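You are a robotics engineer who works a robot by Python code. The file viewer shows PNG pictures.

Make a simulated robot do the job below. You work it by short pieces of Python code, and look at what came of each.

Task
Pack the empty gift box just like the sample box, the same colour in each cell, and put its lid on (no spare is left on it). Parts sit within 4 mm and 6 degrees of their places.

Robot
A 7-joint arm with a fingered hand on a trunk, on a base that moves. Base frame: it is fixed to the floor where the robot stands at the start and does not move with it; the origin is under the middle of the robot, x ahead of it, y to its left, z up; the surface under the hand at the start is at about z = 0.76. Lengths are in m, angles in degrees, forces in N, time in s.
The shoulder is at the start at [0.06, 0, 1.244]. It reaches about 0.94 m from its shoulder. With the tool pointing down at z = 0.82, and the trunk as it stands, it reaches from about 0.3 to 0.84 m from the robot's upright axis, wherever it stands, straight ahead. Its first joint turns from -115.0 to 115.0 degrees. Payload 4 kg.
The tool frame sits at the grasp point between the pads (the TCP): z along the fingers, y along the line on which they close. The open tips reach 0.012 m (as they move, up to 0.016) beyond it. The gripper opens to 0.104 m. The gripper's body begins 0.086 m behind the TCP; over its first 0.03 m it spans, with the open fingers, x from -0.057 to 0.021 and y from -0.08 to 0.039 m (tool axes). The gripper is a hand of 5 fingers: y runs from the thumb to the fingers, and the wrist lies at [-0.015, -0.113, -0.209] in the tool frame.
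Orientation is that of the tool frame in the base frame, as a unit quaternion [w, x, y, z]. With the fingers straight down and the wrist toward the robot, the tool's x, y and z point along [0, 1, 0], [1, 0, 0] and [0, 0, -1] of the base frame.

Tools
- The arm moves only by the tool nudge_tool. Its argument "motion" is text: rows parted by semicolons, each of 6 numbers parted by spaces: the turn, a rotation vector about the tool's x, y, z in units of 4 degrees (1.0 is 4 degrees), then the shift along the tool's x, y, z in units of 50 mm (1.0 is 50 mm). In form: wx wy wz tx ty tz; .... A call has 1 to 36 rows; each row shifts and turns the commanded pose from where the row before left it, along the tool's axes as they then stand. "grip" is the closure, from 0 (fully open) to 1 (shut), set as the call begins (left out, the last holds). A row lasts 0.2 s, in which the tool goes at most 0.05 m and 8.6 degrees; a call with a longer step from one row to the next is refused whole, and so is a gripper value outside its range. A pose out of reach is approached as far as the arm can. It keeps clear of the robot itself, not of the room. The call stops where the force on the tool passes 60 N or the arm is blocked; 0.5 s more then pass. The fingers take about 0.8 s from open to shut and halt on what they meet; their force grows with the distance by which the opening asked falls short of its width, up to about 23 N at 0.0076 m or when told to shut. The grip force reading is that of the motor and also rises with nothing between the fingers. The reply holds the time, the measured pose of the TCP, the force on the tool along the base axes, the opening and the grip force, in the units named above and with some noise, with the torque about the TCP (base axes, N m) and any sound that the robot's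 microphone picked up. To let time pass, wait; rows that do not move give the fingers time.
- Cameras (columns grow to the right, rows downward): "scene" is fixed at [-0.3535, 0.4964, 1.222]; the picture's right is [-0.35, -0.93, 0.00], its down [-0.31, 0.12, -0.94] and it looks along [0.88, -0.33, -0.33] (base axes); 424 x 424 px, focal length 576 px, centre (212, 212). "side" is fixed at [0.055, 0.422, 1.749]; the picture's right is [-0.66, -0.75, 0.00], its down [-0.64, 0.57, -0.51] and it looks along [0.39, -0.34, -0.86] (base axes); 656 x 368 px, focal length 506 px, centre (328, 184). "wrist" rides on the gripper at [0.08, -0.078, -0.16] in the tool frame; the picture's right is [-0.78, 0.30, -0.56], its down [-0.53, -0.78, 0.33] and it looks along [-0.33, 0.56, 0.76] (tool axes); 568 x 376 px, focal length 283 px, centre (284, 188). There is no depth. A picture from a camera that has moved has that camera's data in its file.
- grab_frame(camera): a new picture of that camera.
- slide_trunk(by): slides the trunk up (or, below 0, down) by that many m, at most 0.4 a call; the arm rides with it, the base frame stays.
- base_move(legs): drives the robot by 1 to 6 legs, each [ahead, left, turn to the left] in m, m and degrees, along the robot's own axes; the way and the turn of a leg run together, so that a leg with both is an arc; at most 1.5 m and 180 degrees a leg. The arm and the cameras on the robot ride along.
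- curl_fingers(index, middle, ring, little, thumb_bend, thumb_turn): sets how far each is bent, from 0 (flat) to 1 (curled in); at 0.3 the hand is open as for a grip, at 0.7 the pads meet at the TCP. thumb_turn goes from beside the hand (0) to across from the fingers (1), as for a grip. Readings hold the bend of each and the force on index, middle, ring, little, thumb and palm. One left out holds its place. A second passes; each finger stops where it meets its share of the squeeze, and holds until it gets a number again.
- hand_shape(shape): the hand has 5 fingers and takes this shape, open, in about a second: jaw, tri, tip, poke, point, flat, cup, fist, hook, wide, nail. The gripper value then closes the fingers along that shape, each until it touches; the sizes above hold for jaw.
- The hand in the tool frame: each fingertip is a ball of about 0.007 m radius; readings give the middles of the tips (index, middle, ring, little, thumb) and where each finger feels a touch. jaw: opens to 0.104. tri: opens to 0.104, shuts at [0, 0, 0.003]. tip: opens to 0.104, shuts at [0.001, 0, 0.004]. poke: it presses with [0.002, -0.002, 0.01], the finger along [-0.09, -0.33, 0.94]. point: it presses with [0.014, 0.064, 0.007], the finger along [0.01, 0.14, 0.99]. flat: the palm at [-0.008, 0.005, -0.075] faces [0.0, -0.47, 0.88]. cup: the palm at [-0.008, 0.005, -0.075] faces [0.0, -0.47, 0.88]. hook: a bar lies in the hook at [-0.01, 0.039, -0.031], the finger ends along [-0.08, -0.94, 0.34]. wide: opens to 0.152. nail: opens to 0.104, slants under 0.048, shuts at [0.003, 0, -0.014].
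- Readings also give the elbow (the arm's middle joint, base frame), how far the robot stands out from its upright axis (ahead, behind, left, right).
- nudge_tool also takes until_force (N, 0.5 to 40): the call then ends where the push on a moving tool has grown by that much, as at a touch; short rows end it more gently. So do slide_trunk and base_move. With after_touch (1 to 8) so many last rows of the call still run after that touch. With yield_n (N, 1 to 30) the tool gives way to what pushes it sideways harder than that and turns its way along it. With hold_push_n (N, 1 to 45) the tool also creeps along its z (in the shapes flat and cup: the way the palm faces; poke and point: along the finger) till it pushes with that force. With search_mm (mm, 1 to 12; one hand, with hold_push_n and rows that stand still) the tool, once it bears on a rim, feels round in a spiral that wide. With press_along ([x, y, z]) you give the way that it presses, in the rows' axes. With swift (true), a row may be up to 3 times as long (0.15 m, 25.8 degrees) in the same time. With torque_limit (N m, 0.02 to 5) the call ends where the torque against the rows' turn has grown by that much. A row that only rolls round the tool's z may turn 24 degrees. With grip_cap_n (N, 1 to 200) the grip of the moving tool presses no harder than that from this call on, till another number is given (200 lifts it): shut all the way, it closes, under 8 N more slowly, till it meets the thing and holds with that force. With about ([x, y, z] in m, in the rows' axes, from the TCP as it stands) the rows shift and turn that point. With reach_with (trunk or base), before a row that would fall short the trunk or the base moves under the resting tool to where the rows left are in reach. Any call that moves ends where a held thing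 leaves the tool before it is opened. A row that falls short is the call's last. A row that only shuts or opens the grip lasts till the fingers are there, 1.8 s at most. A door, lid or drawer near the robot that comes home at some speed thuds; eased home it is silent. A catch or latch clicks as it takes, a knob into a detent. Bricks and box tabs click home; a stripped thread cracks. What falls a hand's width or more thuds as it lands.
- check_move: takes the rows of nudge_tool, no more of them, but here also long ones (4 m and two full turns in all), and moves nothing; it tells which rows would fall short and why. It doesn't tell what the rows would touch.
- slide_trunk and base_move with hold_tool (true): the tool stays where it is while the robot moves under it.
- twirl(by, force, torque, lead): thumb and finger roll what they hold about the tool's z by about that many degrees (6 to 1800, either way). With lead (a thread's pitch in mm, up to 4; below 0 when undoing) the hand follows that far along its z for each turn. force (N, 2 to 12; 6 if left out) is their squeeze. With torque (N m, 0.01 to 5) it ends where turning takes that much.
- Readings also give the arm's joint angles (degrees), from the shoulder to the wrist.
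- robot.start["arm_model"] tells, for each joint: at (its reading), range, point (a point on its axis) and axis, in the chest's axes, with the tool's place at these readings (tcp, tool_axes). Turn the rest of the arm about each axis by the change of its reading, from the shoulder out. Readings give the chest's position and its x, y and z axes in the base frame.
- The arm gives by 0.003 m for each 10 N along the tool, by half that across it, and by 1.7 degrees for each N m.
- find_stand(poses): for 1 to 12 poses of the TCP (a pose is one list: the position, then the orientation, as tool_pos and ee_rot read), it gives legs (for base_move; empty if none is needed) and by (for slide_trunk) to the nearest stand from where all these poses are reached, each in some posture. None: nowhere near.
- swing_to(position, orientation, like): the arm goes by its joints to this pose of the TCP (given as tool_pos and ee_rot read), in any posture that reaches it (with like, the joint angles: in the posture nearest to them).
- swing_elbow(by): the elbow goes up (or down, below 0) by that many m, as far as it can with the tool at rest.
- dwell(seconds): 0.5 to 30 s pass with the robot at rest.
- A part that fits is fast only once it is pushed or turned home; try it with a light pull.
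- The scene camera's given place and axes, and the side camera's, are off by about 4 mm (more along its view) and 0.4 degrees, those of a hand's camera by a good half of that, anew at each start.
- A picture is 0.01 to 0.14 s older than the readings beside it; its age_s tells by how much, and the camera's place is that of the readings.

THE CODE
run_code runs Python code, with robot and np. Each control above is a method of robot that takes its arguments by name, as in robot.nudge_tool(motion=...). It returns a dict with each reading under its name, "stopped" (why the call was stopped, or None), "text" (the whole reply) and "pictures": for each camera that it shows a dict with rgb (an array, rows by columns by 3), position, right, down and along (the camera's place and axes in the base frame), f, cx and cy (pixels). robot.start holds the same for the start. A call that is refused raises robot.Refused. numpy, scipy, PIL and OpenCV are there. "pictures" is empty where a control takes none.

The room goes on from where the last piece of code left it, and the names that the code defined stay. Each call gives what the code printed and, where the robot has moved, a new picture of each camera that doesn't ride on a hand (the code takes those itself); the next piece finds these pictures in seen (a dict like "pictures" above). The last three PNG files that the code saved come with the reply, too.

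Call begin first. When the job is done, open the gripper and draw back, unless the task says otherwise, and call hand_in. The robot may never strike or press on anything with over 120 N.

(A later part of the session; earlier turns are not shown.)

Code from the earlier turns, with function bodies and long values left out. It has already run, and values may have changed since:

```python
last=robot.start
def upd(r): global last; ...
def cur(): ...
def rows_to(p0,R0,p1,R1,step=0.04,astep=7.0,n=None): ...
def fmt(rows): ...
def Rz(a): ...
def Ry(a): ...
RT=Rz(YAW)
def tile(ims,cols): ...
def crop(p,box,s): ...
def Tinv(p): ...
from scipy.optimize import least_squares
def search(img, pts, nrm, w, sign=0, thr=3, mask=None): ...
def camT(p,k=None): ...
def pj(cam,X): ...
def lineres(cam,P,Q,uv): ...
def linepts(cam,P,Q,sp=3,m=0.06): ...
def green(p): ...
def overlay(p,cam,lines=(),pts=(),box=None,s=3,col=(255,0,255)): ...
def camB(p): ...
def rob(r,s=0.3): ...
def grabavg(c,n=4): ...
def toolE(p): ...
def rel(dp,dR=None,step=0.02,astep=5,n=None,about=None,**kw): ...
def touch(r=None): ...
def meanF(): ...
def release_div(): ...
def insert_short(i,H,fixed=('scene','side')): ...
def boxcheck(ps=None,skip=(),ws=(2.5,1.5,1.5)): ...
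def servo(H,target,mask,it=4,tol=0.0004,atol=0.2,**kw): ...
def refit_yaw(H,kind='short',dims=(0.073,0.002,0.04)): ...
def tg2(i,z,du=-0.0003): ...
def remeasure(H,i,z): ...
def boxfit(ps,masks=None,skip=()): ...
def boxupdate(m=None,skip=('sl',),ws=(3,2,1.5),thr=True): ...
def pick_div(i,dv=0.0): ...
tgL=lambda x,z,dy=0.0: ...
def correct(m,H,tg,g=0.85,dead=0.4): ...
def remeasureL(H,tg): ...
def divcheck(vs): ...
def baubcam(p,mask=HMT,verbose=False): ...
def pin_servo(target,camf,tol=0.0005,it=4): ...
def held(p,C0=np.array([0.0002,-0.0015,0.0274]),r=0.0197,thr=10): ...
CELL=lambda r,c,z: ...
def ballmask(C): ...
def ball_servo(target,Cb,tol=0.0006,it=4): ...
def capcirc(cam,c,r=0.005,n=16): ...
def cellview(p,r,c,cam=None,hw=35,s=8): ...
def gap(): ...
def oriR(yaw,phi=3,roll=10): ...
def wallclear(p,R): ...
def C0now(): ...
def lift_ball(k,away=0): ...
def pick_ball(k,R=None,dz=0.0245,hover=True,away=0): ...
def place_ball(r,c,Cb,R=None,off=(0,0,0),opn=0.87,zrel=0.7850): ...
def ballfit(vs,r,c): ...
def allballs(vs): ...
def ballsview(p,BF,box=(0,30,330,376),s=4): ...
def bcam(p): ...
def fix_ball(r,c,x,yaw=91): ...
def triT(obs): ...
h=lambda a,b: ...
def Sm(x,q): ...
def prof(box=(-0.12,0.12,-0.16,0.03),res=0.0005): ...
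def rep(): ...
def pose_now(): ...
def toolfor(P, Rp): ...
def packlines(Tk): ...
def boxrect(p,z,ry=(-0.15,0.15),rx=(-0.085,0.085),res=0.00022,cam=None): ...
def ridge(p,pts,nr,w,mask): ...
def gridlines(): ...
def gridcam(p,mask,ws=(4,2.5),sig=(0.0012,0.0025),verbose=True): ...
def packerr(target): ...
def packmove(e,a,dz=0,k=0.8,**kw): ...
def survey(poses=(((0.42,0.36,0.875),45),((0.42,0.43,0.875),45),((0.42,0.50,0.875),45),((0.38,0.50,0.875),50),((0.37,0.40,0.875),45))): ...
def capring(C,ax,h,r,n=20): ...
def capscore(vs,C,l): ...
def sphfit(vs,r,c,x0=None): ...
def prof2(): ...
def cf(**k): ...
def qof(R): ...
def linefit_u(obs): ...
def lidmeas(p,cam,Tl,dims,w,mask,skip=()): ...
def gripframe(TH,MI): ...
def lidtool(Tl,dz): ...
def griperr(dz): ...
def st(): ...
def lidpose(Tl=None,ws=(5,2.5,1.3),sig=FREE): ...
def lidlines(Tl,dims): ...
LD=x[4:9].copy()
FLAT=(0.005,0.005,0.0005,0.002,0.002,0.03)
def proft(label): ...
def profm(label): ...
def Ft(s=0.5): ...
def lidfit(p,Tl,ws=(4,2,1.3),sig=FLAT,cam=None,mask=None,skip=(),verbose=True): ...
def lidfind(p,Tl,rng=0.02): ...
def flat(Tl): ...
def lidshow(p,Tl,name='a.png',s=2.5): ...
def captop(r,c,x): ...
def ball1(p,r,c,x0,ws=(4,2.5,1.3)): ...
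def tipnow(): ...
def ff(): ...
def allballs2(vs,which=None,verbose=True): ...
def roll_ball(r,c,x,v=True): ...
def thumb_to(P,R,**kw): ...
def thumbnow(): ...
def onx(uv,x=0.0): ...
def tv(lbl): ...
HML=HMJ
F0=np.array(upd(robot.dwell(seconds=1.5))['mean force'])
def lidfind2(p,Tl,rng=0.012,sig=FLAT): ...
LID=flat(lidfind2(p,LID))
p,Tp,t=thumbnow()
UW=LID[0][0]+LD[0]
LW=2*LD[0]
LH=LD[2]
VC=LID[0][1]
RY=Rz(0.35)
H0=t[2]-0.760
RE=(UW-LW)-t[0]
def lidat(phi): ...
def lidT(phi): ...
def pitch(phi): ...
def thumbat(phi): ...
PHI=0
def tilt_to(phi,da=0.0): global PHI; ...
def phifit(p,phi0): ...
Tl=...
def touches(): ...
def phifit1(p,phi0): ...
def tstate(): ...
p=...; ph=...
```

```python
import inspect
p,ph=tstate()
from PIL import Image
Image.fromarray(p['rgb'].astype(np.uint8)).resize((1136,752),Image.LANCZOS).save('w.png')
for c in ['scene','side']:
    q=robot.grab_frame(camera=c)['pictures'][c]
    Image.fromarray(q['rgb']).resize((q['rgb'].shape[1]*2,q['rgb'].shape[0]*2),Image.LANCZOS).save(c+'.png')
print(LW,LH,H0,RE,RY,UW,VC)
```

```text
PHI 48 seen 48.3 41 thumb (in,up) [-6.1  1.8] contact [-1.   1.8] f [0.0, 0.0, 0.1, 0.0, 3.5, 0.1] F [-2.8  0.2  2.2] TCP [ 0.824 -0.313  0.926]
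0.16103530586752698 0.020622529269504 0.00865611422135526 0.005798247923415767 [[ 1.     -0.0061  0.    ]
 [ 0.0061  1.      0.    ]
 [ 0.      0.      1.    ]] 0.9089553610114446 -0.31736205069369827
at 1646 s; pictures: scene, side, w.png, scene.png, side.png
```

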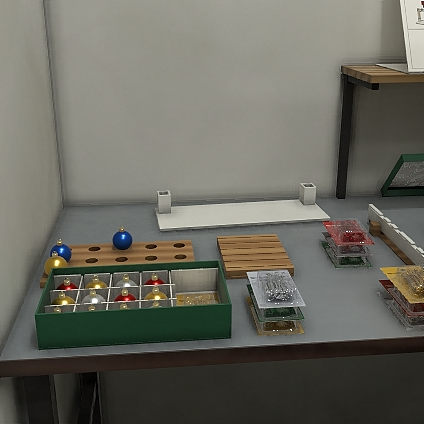

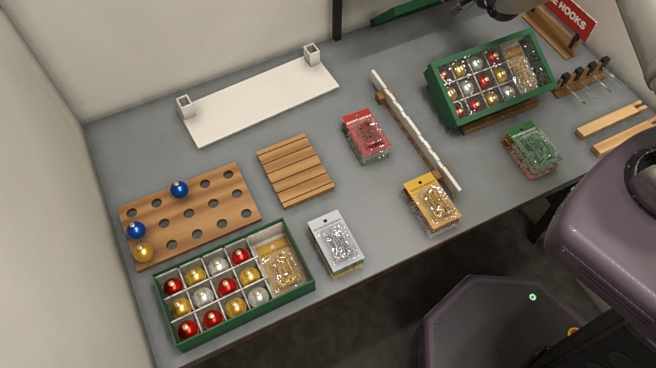

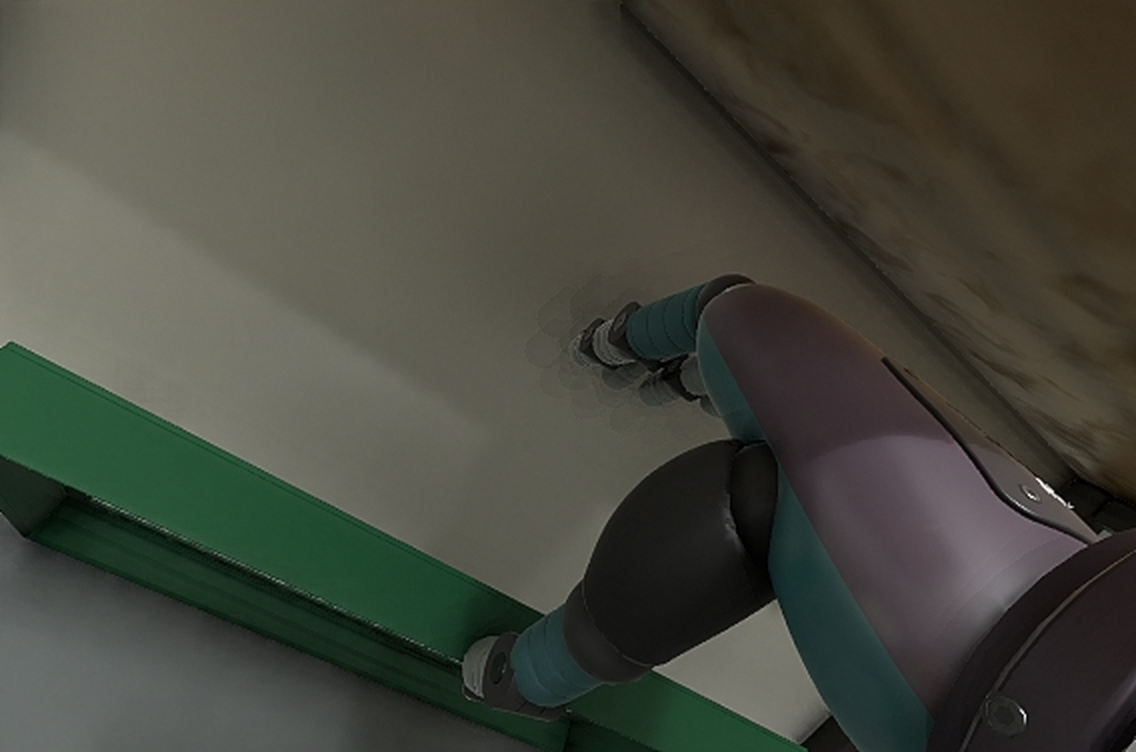

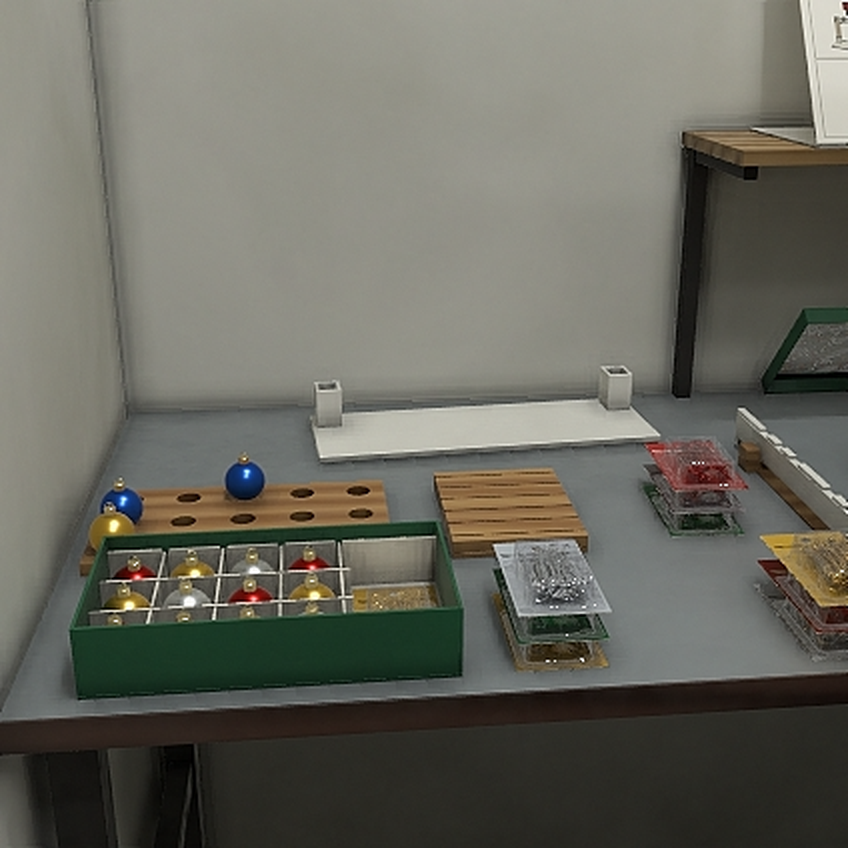

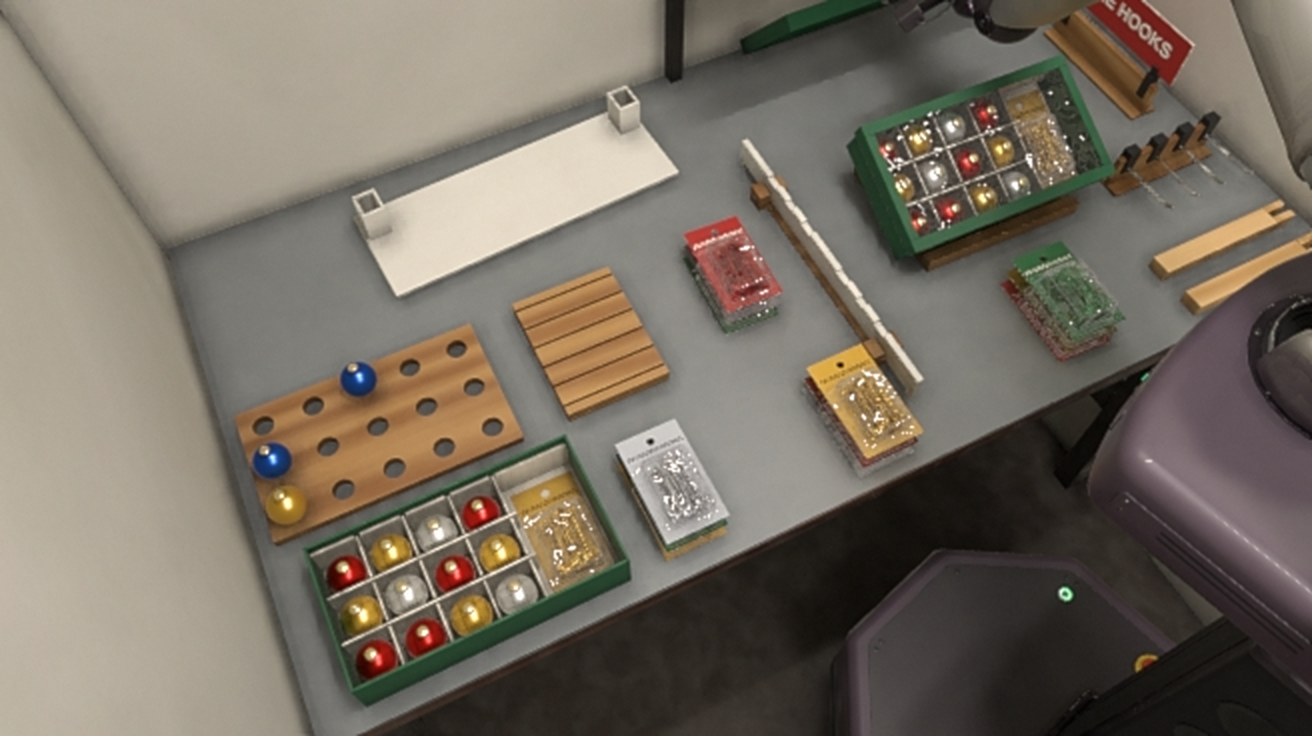

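```python
G=0.0
def gstep(g,da):
    global G,PHI
    B,a,n=lidat(PHI); p0,R0=cur()
    dp=RT@RY@(-a*da)
    rows=list(rows_to(p0,R0,p0+dp,R0,0.02,7,1))
    r=upd(robot.nudge_tool(motion=fmt(rows),grip=g)); G=g
    if r['stopped']: print('STOPPED',r['stopped'])
    p,ph=tstate(); PHI=round(ph,1); print('   tips',last['fingertips'][0],last['fingertips'][4],last['bend'],last['gripper_width'])
    return p
print(cur()[0],last['tool_pos'])
p=gstep(0.12,0.0)
```

```text
[ 0.7097 -0.5225  0.9264] [0.7097, -0.5225, 0.9264]
PHI 48 seen 48.3 58 thumb (in,up) [-7.3  4.6] contact [-1.2  4.1] f [0.0, 0.0, 0.0, 0.0, 7.0, 0.0] F [-4.  1.  5.] TCP [ 0.822 -0.313  0.927]
   tips [0.0064, 0.0533, 0.0031] [0.0005, -0.0526, 0.0028] [0.34, 0.35, 0.35, 0.36, 0.35, 0.98] 0.0919
at 1650 s; pictures: scene, side
```

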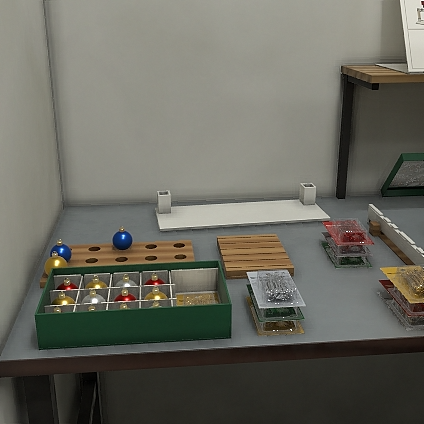

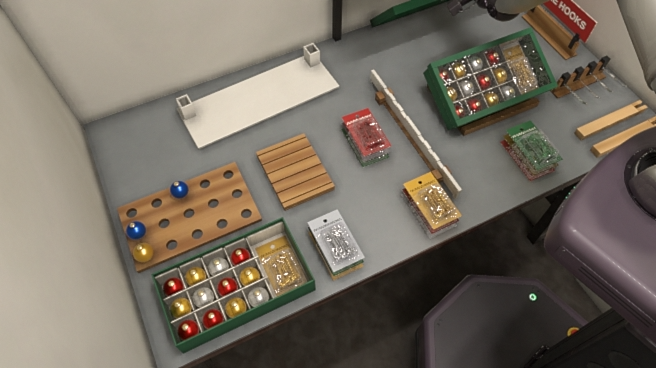

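```python
pA=p
p=gstep(0.12,-0.0015)
tile([crop(q,(180,230,380,376),4) for q in (pA,p)],1).save('a.png')
print(last['text'])
```

```text
PHI 48.3 seen 48.3 58 thumb (in,up) [-8.   4.2] contact [-2.   3.1] f [0.0, 0.0, 0.0, 0.1, 4.1, 0.0] F [-3.2 -0.3  3.6] TCP [ 0.821 -0.314  0.928]
   tips [0.0064, 0.0533, 0.0031] [-0.0002, -0.0534, 0.0029] [0.34, 0.35, 0.35, 0.36, 0.32, 0.98] 0.0944
time: 1651.0
tool_pos: [0.7066, -0.5227, 0.9274]
ee_rot: [0.293, 0.738, 0.566, 0.22]
wrist_force: [-2.9, 0.4, 3.4]
mean force: [-2.25, 0.59, 2.91]
torque: [0.08, 0.22, 0.0]
gripper_width: 0.0944
gripper_force: 0.0
shape: jaw
bend: [0.34, 0.35, 0.35, 0.36, 0.32, 0.98]
finger forces: [0.0, 0.0, 0.0, 0.1, 4.1, 0.0]
fingertips: [[0.0064, 0.0533, 0.0031], [-0.0116, 0.0531, 0.0045], [-0.0274, 0.0535, 0.0002], [-0.0421, 0.0512, -0.0158], [-0.0002, -0.0534, 0.0029]]
touch: [-, -, -, -, [-0.0004, -0.0546, 0.0089]]
joint angles: [33.7, 82.8, 5.0, 60.3, -24.3, -43.9, 9.5]
elbow: [0.2946, -0.3825, 1.2799]
trunk travel left (down, up): [-0.819, 0.171]
robot x, y, heading: [-0.0567, -0.1941, -0.0]
stands out: [0.815, 0.276, 0.276, 0.388]
chest position: [-0.0517, -0.1923, 1.2391]
chest axes: [[1.0, 0.0001, -0.0014], [-0.0001, 1.0, 0.0004], [0.0014, -0.0004, 1.0]]
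at 1651 s; pictures: scene, side, a.png
```

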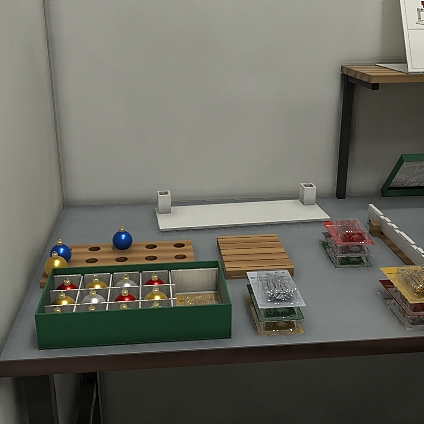

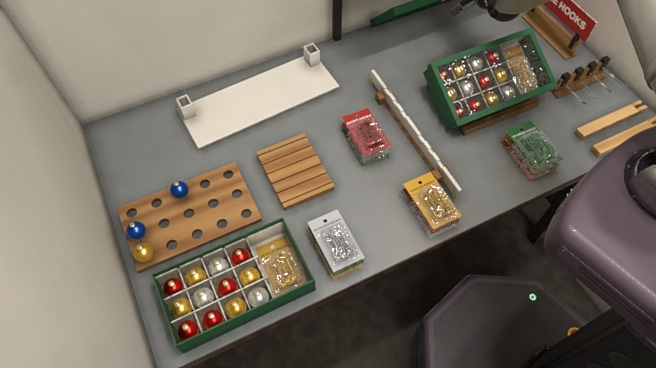

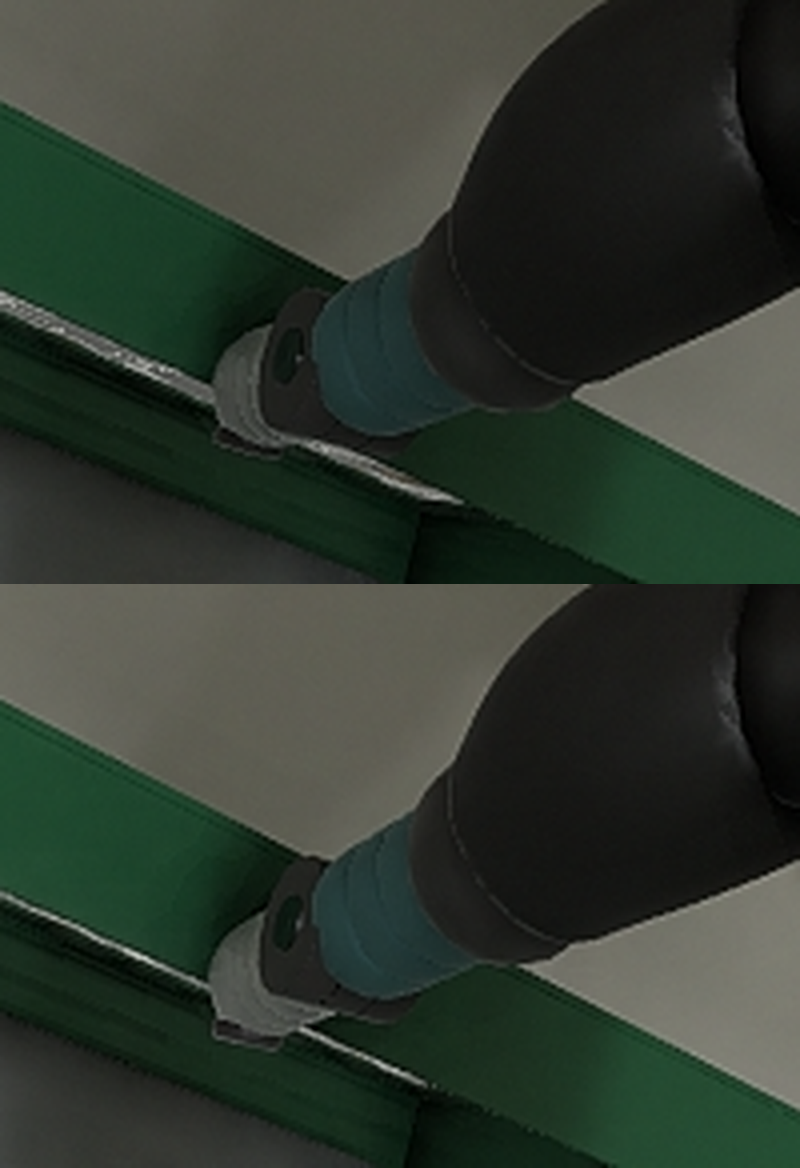

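```python
ims=[]
for q in (pA,p):
    ph,n=phifit1(q,48.0); print(ph,n,q['tool'][0],toolE(q)[0],q.get('age_s'))
    ims.append(overlay(q,q['cam'],[v[:2] for v in lidlines(lidT(ph),LD).values()],box=(0,150,420,376),s=2.5))
tile(ims,1).save('a.png')
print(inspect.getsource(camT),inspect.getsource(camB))
```

```text
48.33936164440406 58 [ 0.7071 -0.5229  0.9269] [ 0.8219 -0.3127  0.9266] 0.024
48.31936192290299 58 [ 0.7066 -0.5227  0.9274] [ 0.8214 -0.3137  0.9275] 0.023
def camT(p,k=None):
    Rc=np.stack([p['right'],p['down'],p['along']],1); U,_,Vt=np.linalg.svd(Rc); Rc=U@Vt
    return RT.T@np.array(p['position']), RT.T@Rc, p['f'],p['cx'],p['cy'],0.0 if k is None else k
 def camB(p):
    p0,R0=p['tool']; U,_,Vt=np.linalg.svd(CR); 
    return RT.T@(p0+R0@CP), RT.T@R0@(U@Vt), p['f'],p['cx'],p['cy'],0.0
at 1651 s; pictures: a.png
```

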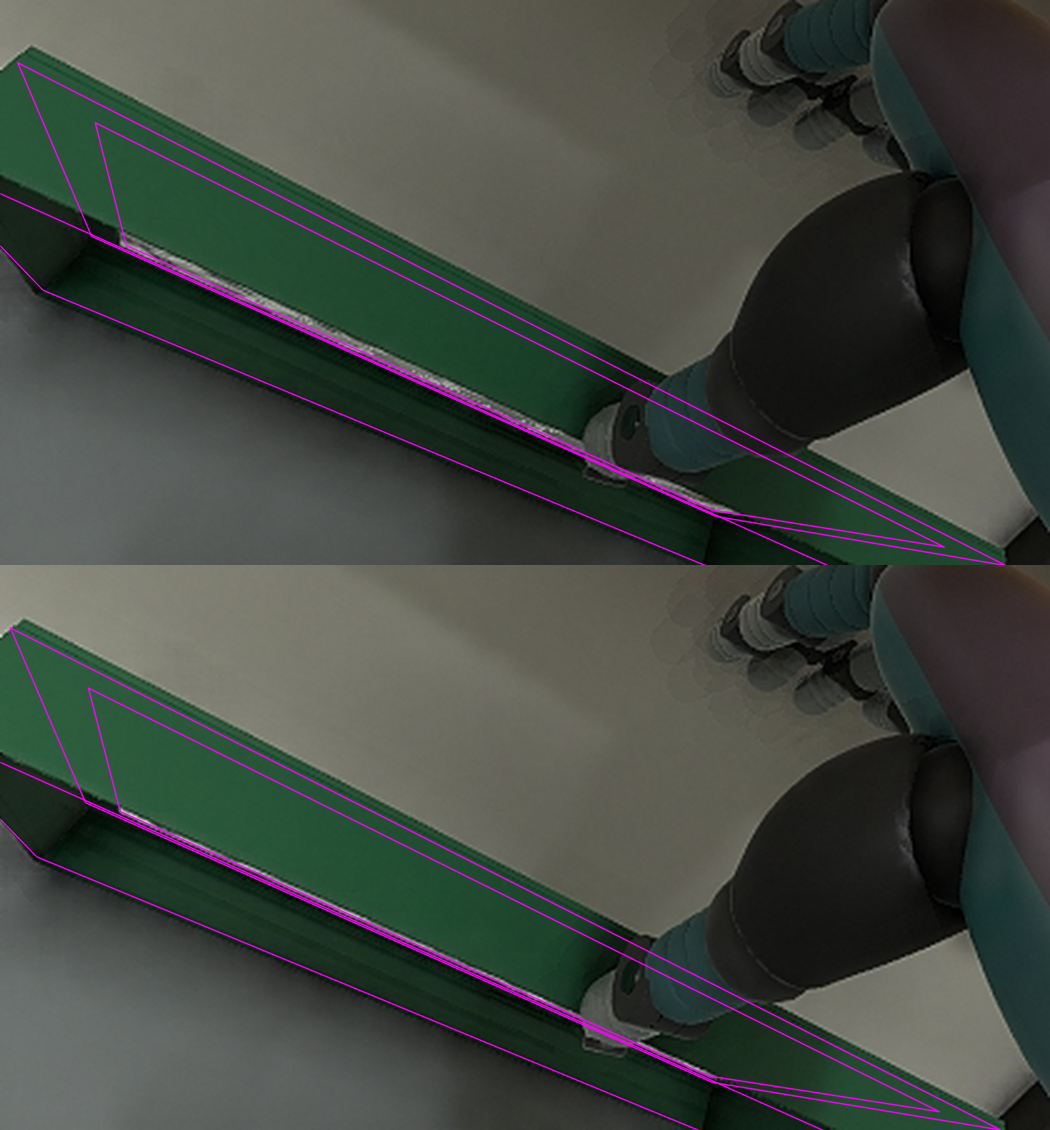

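```python
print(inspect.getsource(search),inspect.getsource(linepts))
def phifit1(p,phi0,ret=False):
    ph=phi0; cam=p['cam']; green(p); a=p['col']
    if 'gn' not in p: p['gn']=-(a[...,1]-a[...,0])/(a[...,1]+8)*200; p['lg']=np.log(a[...,1]+5)*100
    for w in (14,4,2):
        P,Q,_=lidlines(lidT(ph),LD)['tu',-1]; n=lidT(ph)[1][:,2]
        pts,nr=linepts(cam,P,Q,3); m=(P+Q)/2; sg=np.sign((pj(cam,m+n*1e-3)-pj(cam,m))@nr[len(nr)//2])
        o,ok=search(p['gn'],pts,nr,w,sg,12,HML); ok&=o[:,0]<235
        if ok.sum()<5: return ph,0
        uv=o[ok]
        ph=least_squares(lambda x:rob(lineres(cam,*lidlines(lidT(x[0]),LD)['tu',-1][:2],uv)),[ph]).x[0]
    p['uv']=uv
    return ph,len(uv)
ims=[]
for q in (pA,p):
    ph,n=phifit1(q,48.0); print(ph,n)
    ims.append(overlay(q,q['cam'],[v[:2] for v in lidlines(lidT(ph),LD).values()],box=(0,150,420,376),s=2.5))
tile(ims,1).save('a.png')
p,ph=tstate()
```

```text
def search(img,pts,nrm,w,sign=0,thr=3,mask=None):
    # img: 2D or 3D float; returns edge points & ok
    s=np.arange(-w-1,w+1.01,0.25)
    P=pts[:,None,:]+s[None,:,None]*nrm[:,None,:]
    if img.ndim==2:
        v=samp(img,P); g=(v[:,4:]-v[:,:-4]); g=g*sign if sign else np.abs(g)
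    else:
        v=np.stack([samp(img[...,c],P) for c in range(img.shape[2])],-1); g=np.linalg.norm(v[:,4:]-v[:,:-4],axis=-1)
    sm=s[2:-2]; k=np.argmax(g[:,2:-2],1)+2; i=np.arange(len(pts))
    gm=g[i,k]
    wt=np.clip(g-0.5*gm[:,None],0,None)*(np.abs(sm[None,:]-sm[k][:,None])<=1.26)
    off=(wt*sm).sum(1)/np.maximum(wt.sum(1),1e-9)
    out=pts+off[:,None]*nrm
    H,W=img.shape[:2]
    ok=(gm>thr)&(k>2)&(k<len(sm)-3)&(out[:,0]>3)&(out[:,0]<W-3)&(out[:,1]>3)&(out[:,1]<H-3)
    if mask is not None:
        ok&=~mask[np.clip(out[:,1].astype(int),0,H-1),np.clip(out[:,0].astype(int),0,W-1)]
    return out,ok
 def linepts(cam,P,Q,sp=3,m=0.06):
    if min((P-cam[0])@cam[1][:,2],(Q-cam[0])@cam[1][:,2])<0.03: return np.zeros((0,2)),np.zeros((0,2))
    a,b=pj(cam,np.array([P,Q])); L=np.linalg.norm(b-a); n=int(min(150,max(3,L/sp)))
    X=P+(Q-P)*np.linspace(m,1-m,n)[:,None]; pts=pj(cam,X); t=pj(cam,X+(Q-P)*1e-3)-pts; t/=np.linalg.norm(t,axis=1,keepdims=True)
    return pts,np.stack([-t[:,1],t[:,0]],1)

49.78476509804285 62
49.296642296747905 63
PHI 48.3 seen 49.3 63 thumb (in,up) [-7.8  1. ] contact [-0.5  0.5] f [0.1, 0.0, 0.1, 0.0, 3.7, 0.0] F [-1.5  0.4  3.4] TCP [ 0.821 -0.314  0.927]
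at 1652 s; pictures: scene, side, a.png
```

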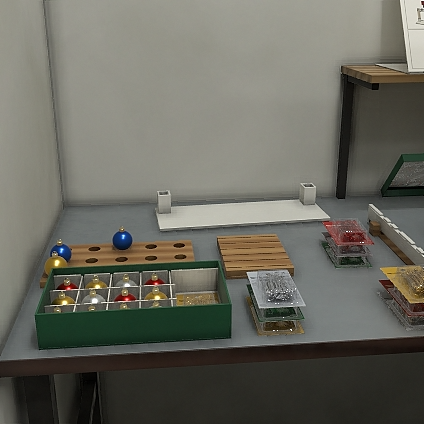

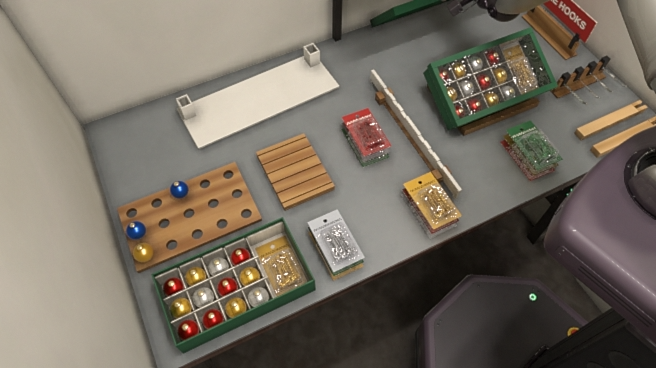

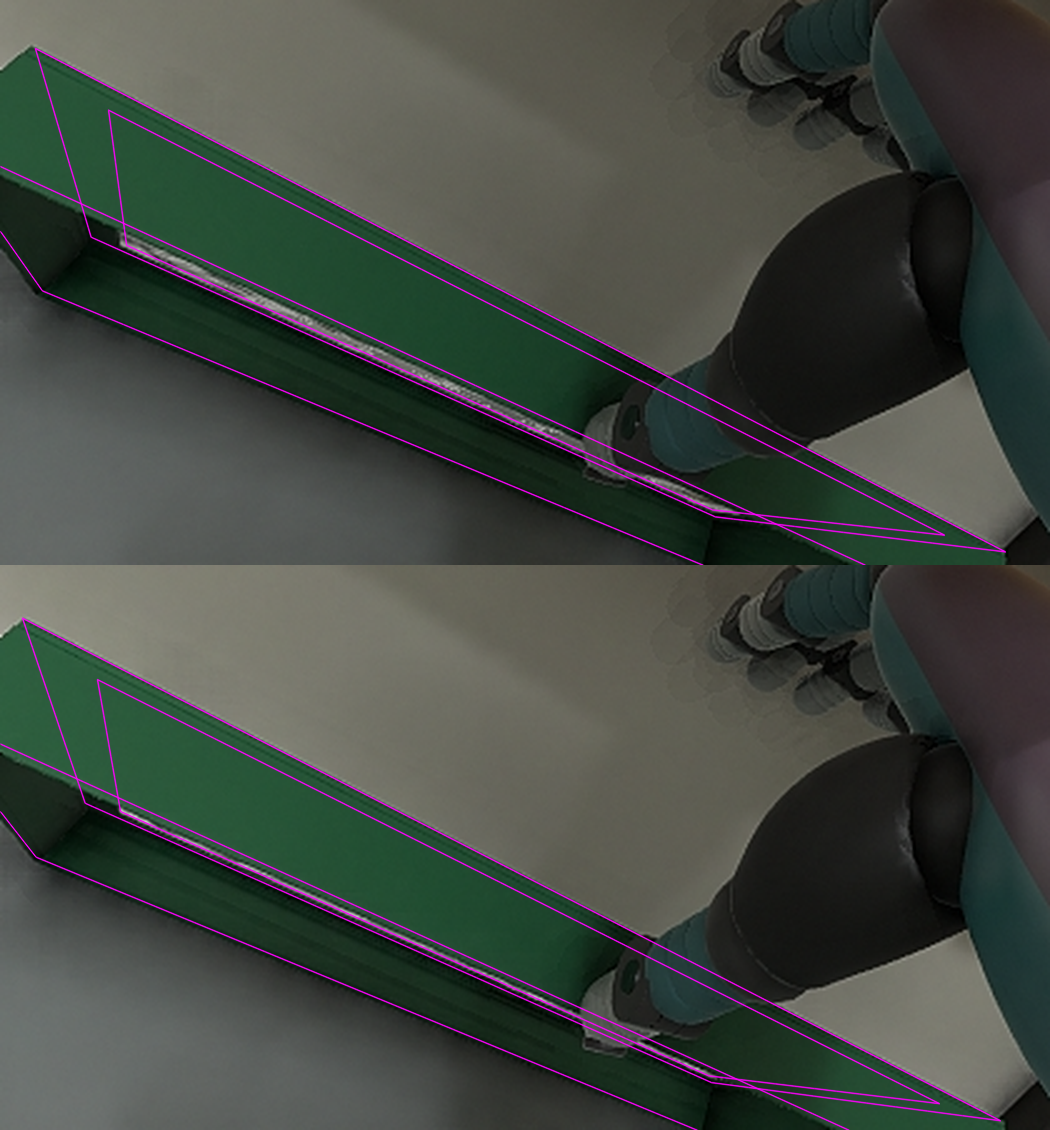

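```python
PHI=49.3; LH=0.022; LD=np.array(LD); LD[2]=0.022
ims=[]
for g in (0.2,0.28,0.36):
    f=last['finger forces'][4]
    p=gstep(g,float(np.clip(0.0005*(3.3-f),-0.001,0.001)))
    ims.append(crop(p,(180,200,380,376),3))
    if last['finger forces'][4]<1.5 or last['finger forces'][4]>7: break
tile(ims,2).save('a.png')
```

```text
PHI 49.3 seen 49.3 0 thumb (in,up) [-5.   5.8] contact None f [0.0, 0.0, 0.1, 0.1, 0.1, 0.0] F [ 0.1 -1.   1.3] TCP [ 0.823 -0.313  0.926]
   tips [0.0058, 0.0483, 0.0043] [0.0006, -0.0503, 0.0027] [0.38, 0.38, 0.38, 0.38, 0.38, 0.98] 0.0838
at 1653 s; pictures: scene, side, a.png
```

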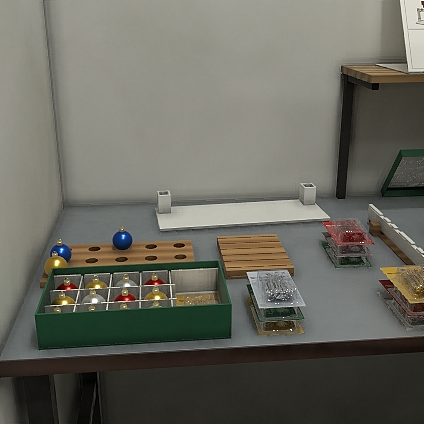

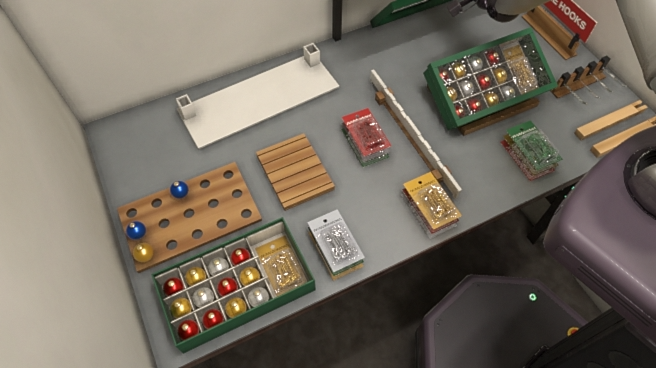

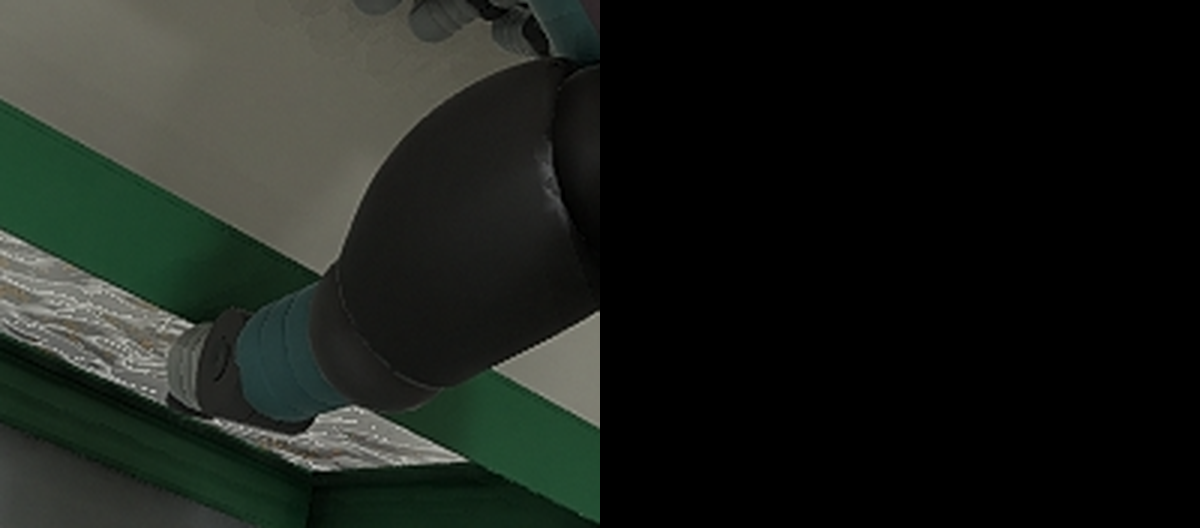

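```python
p,Tp,t=thumbnow()
ph,n=phifit1(p,54.0); print(ph,n); PHI=round(ph,1)
overlay(p,p['cam'],[v[:2] for v in lidlines(lidT(ph),LD).values()],box=(0,60,480,376),s=2.5).save('a.png')
p,ph=tstate(); print(last['text'])
```

```text
54.07280921505571 57
PHI 54.1 seen 54.1 57 thumb (in,up) [-4.3 -7.1] contact None f [0.1, 0.0, 0.0, 0.0, 0.2, 0.1] F [-1.1  0.8  0.4] TCP [ 0.823 -0.313  0.926]
time: 1654.3
tool_pos: [0.7085, -0.5231, 0.9259]
ee_rot: [0.295, 0.737, 0.566, 0.222]
wrist_force: [-0.6, 0.9, 0.2]
mean force: [0.05, 0.24, 0.2]
torque: [0.0, -0.01, -0.01]
gripper_width: 0.0838
gripper_force: 0.1
shape: jaw
bend: [0.38, 0.38, 0.38, 0.38, 0.38, 0.98]
finger forces: [0.1, 0.0, 0.0, 0.0, 0.2, 0.1]
fingertips: [[0.0058, 0.0483, 0.0043], [-0.0114, 0.0488, 0.0033], [-0.0278, 0.0485, -0.0007], [-0.0419, 0.0489, -0.0149], [0.0006, -0.0503, 0.0027]]
joint angles: [33.7, 83.2, 5.0, 60.0, -24.3, -44.2, 9.4]
elbow: [0.2949, -0.3818, 1.2789]
trunk travel left (down, up): [-0.819, 0.171]
robot x, y, heading: [-0.0568, -0.1941, -0.0]
stands out: [0.812, 0.276, 0.276, 0.388]
chest position: [-0.0517, -0.1936, 1.2389]
chest axes: [[1.0, 0.0001, -0.002], [-0.0001, 1.0, 0.0006], [0.002, -0.0006, 1.0]]
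at 1654 s; pictures: scene, side, a.png
```

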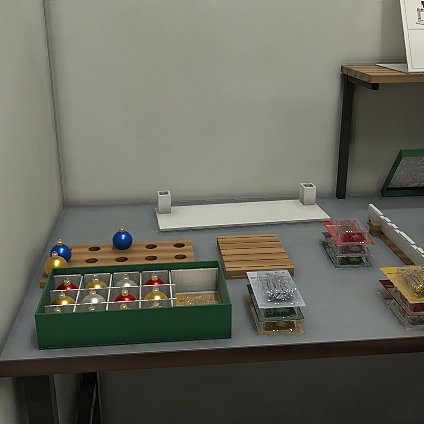

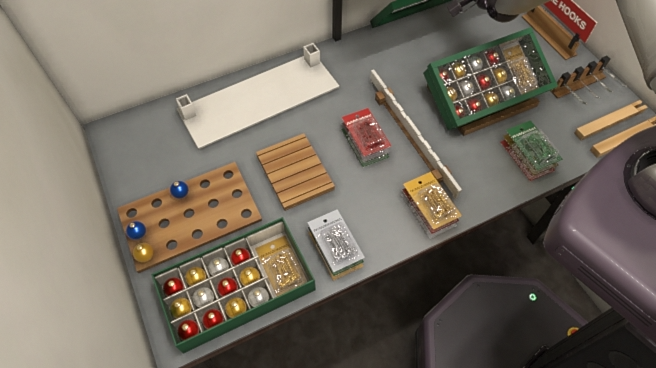

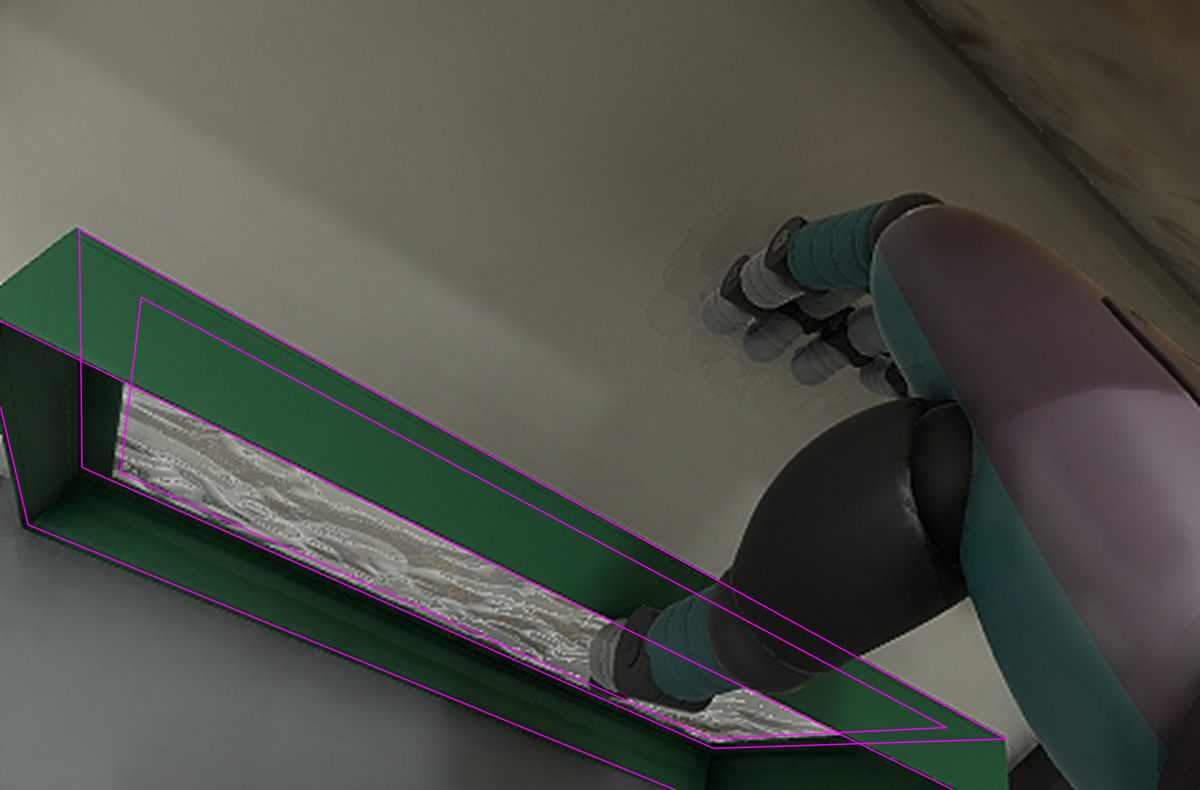

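```python
def lmove(din,dup,dpitch=0.0,g=None,n=None,phi=None,**kw):
    # move the thumb tip in the lid's axes, pitching about the thumb tip
    global G,PHI
    B,a,nn=lidat(PHI if phi is None else phi); p0,R0=cur(); THn=np.array(last['fingertips'][4]); t0=p0+R0@THn
    R1=RT@RY@Ry(-dpitch)@RY.T@RT.T@R0; t1=t0+RT@RY@(-a*din+nn*dup); p1=t1-R1@THn
    rows=rows_to(p0,R0,p1,R1,0.003,2,n)
    if g is not None: kw['grip']=g; G=g
    r=upd(robot.nudge_tool(motion=fmt(rows),**kw))
    if r['stopped']: print('STOPPED',r['stopped'])
    p,Tp,t=thumbnow(); best=max([phifit1(p,PHI+d) for d in (0,-3,3,-6)],key=lambda x:x[1]); PHI=round(best[0],1)
    p,ph=tstate(); print('   tips',last['fingertips'][0],last['fingertips'][4],'pitch %.1f'%np.degrees(np.arcsin((RT.T@cur()[1])[2,1])))
    return p
def lshow(p,s=2.5,box=(0,0,480,376)): return overlay(p,p['cam'],[v[:2] for v in lidlines(lidT(PHI),LD).values()],box=box,s=s)
p=lmove(0.012,0.002,until_force=4)
lshow(p).save('a.png')
```

```text
PHI 54.8 seen 54.8 56 thumb (in,up) [ 7.6 -6.7] contact None f [0.1, 0.0, 0.1, 0.0, 0.1, 0.1] F [-0.4  1.   0.6] TCP [ 0.832 -0.313  0.918]
   tips [0.0058, 0.0483, 0.0043] [0.0006, -0.0503, 0.0027] pitch 43.3
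at 1657 s; pictures: scene, side, a.png
```

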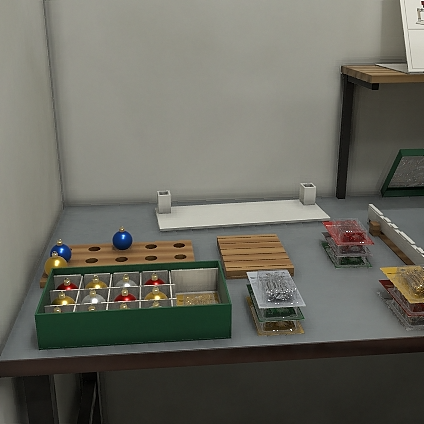

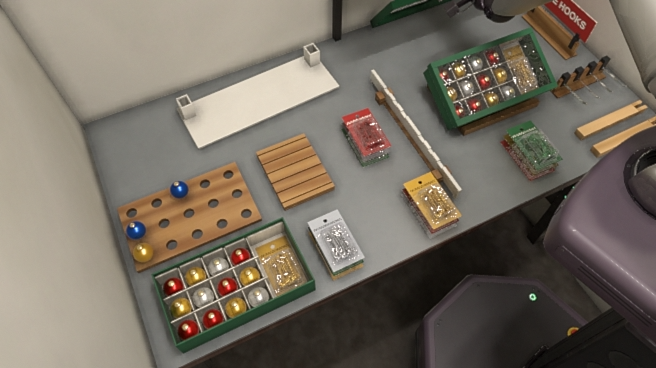

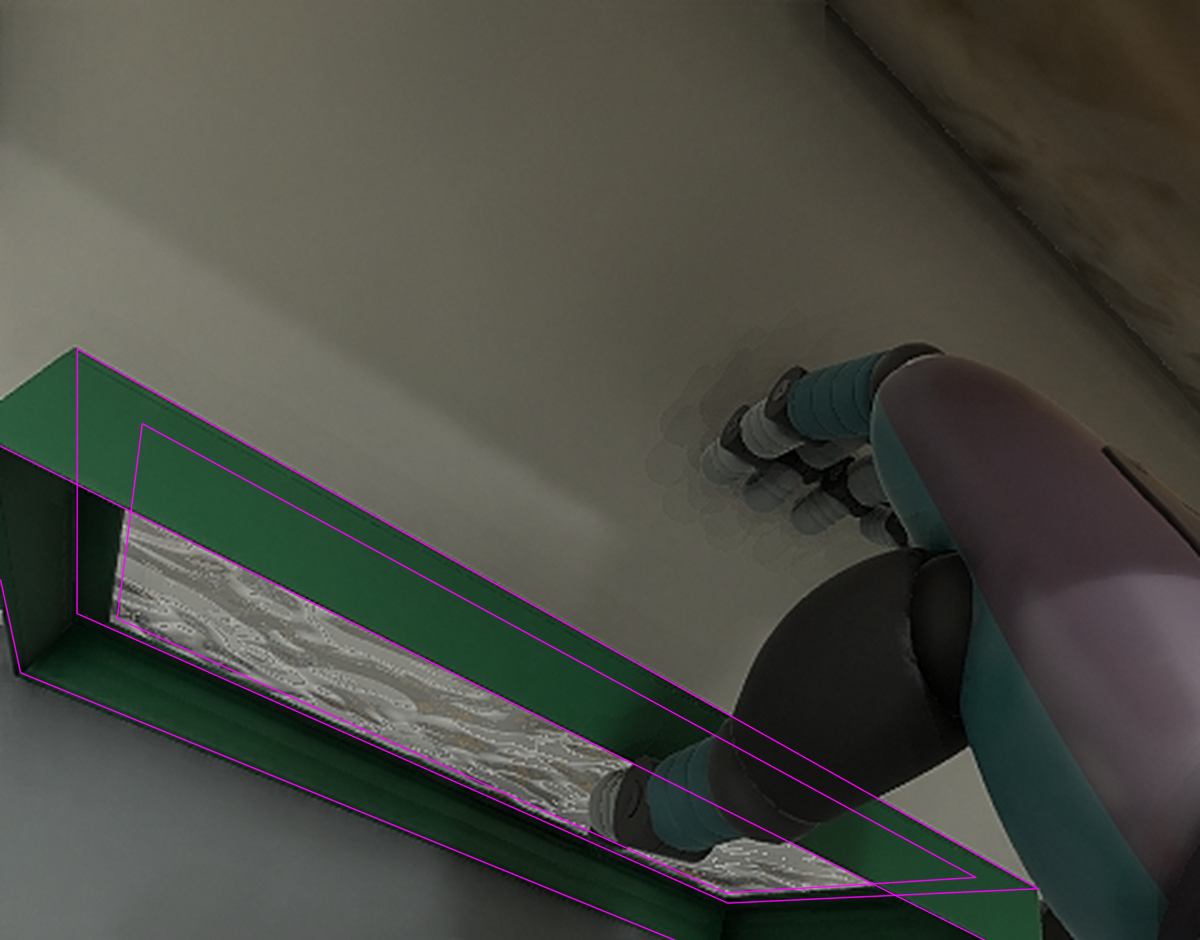

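```python
p=lmove(0.010,0.0,until_force=4)
p1=p
p=lmove(0.0,-0.008,g=0.36,n=2)
p=lmove(0.008,-0.0,dpitch=-4,until_force=4)
tile([lshow(q,2,(0,60,480,376)) for q in (p1,p)],1).save('a.png')
```

```text
PHI 54.0 seen 54.0 54 thumb (in,up) [17.6 -5.6] contact None f [0.0, 0.0, 0.0, 0.0, 0.2, 0.1] F [0.3 0.5 0.5] TCP [ 0.837 -0.313  0.909]
   tips [0.0058, 0.0483, 0.0043] [0.0006, -0.0503, 0.0027] pitch 43.3
PHI 53.2 seen 53.2 52 thumb (in,up) [17.3 -1.6] contact None f [0.0, 0.0, 0.0, 0.1, 0.1, 0.0] F [-0.4  0.9  0.3] TCP [ 0.831 -0.313  0.904]
   tips [0.0056, 0.0401, 0.0046] [0.0004, -0.0406, 0.0034] pitch 43.3
PHI 53.9 seen 53.9 50 thumb (in,up) [24.9 -2.7] contact None f [0.1, 0.0, 0.1, 0.0, 0.0, 0.0] F [-0.8 -0.6 -0.4] TCP [ 0.838 -0.314  0.897]
   tips [0.0056, 0.0401, 0.0046] [0.0004, -0.0406, 0.0034] pitch 39.4
at 1663 s; pictures: scene, side, a.png
```

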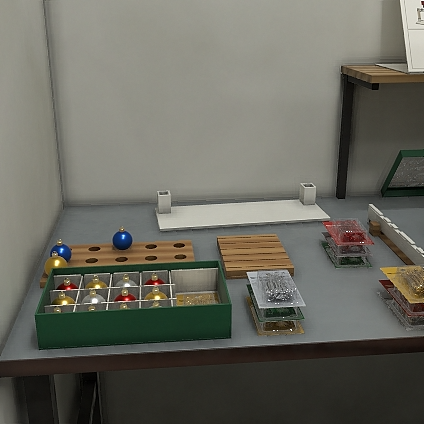

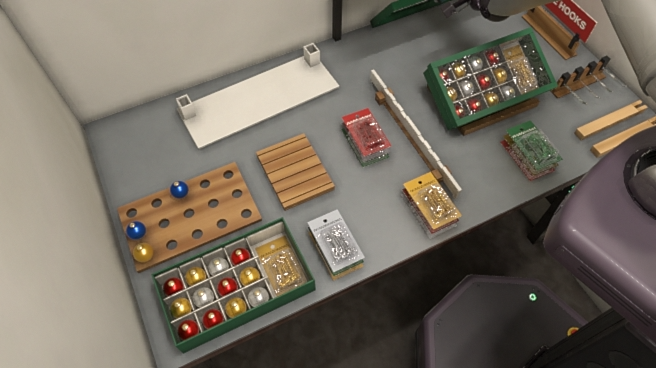

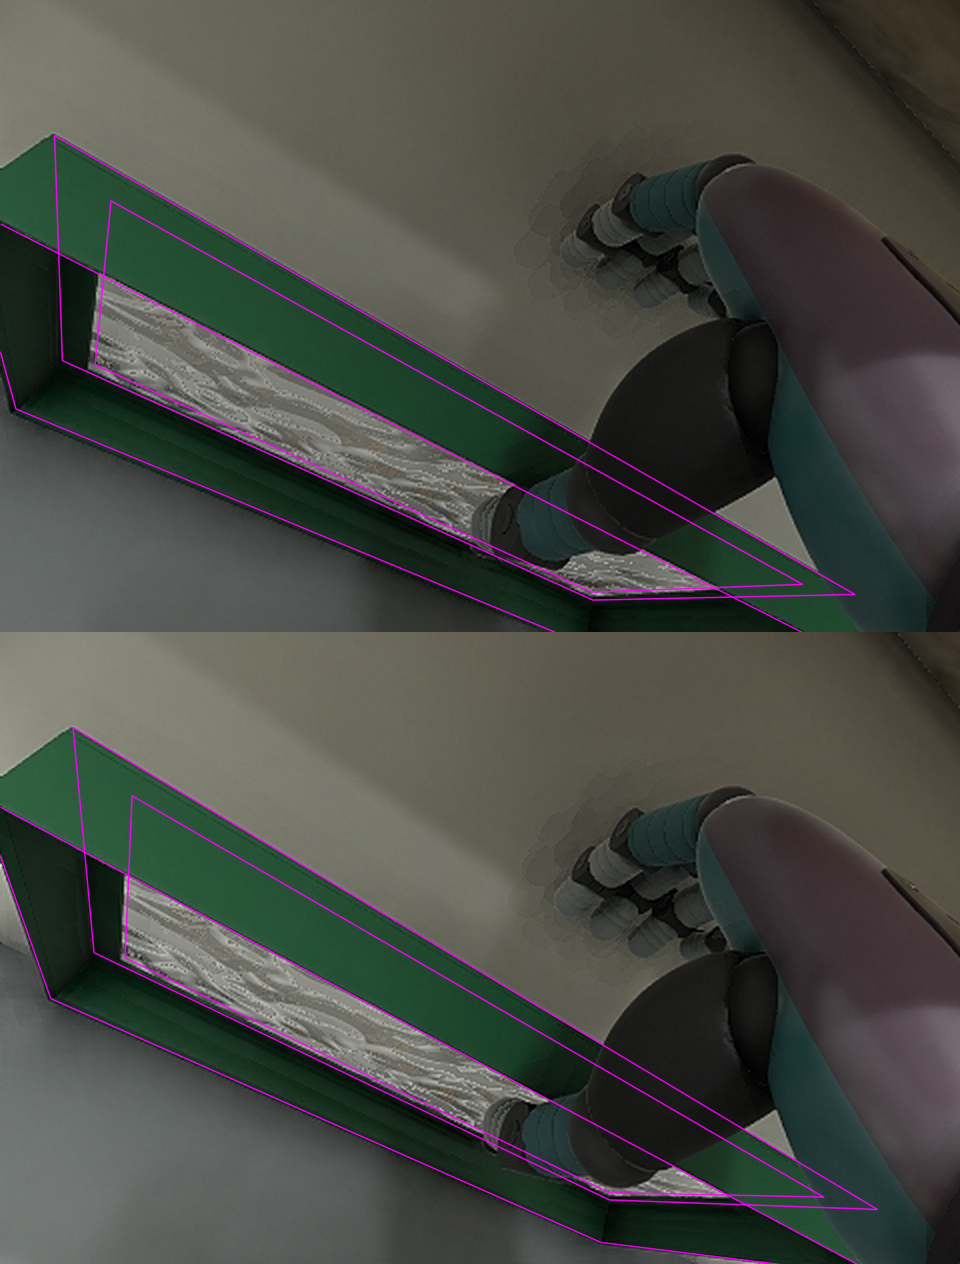

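```python
p=lmove(0.0,-0.005,g=0.52,n=2)
p=lmove(0.008,0.002,dpitch=-3,until_force=4)
p1=p
p=lmove(0.0,-0.003,g=0.66,n=2)
tile([lshow(q,2,(0,60,480,376)) for q in (p1,p)],1).save('a.png')
```

```text
PHI 53.9 seen 53.8 48 thumb (in,up) [24.8  0.2] contact None f [0.1, 0.1, 0.0, 0.0, 0.1, 0.0] F [-0.8 -0.  -0.2] TCP [ 0.834 -0.313  0.893]
   tips [0.0066, 0.0317, 0.0039] [0.0001, -0.0328, 0.0031] pitch 39.4
PHI 55.0 seen 55.0 46 thumb (in,up) [33.7  0.3] contact None f [0.0, 0.0, 0.0, 0.1, 0.0, 0.1] F [0.2 1.2 0.8] TCP [ 0.842 -0.314  0.886]
   tips [0.0066, 0.0317, 0.0039] [0.0001, -0.0328, 0.0031] pitch 36.6
PHI 55.2 seen 55.2 45 thumb (in,up) [33.4  2.2] contact None f [0.0, 0.1, 0.0, 0.0, 0.2, 0.1] F [-0.1  0.1 -0. ] TCP [ 0.839 -0.314  0.885]
   tips [0.0063, 0.0248, 0.0044] [0.0006, -0.0263, 0.0036] pitch 36.6
at 1670 s; pictures: scene, side, a.png
```

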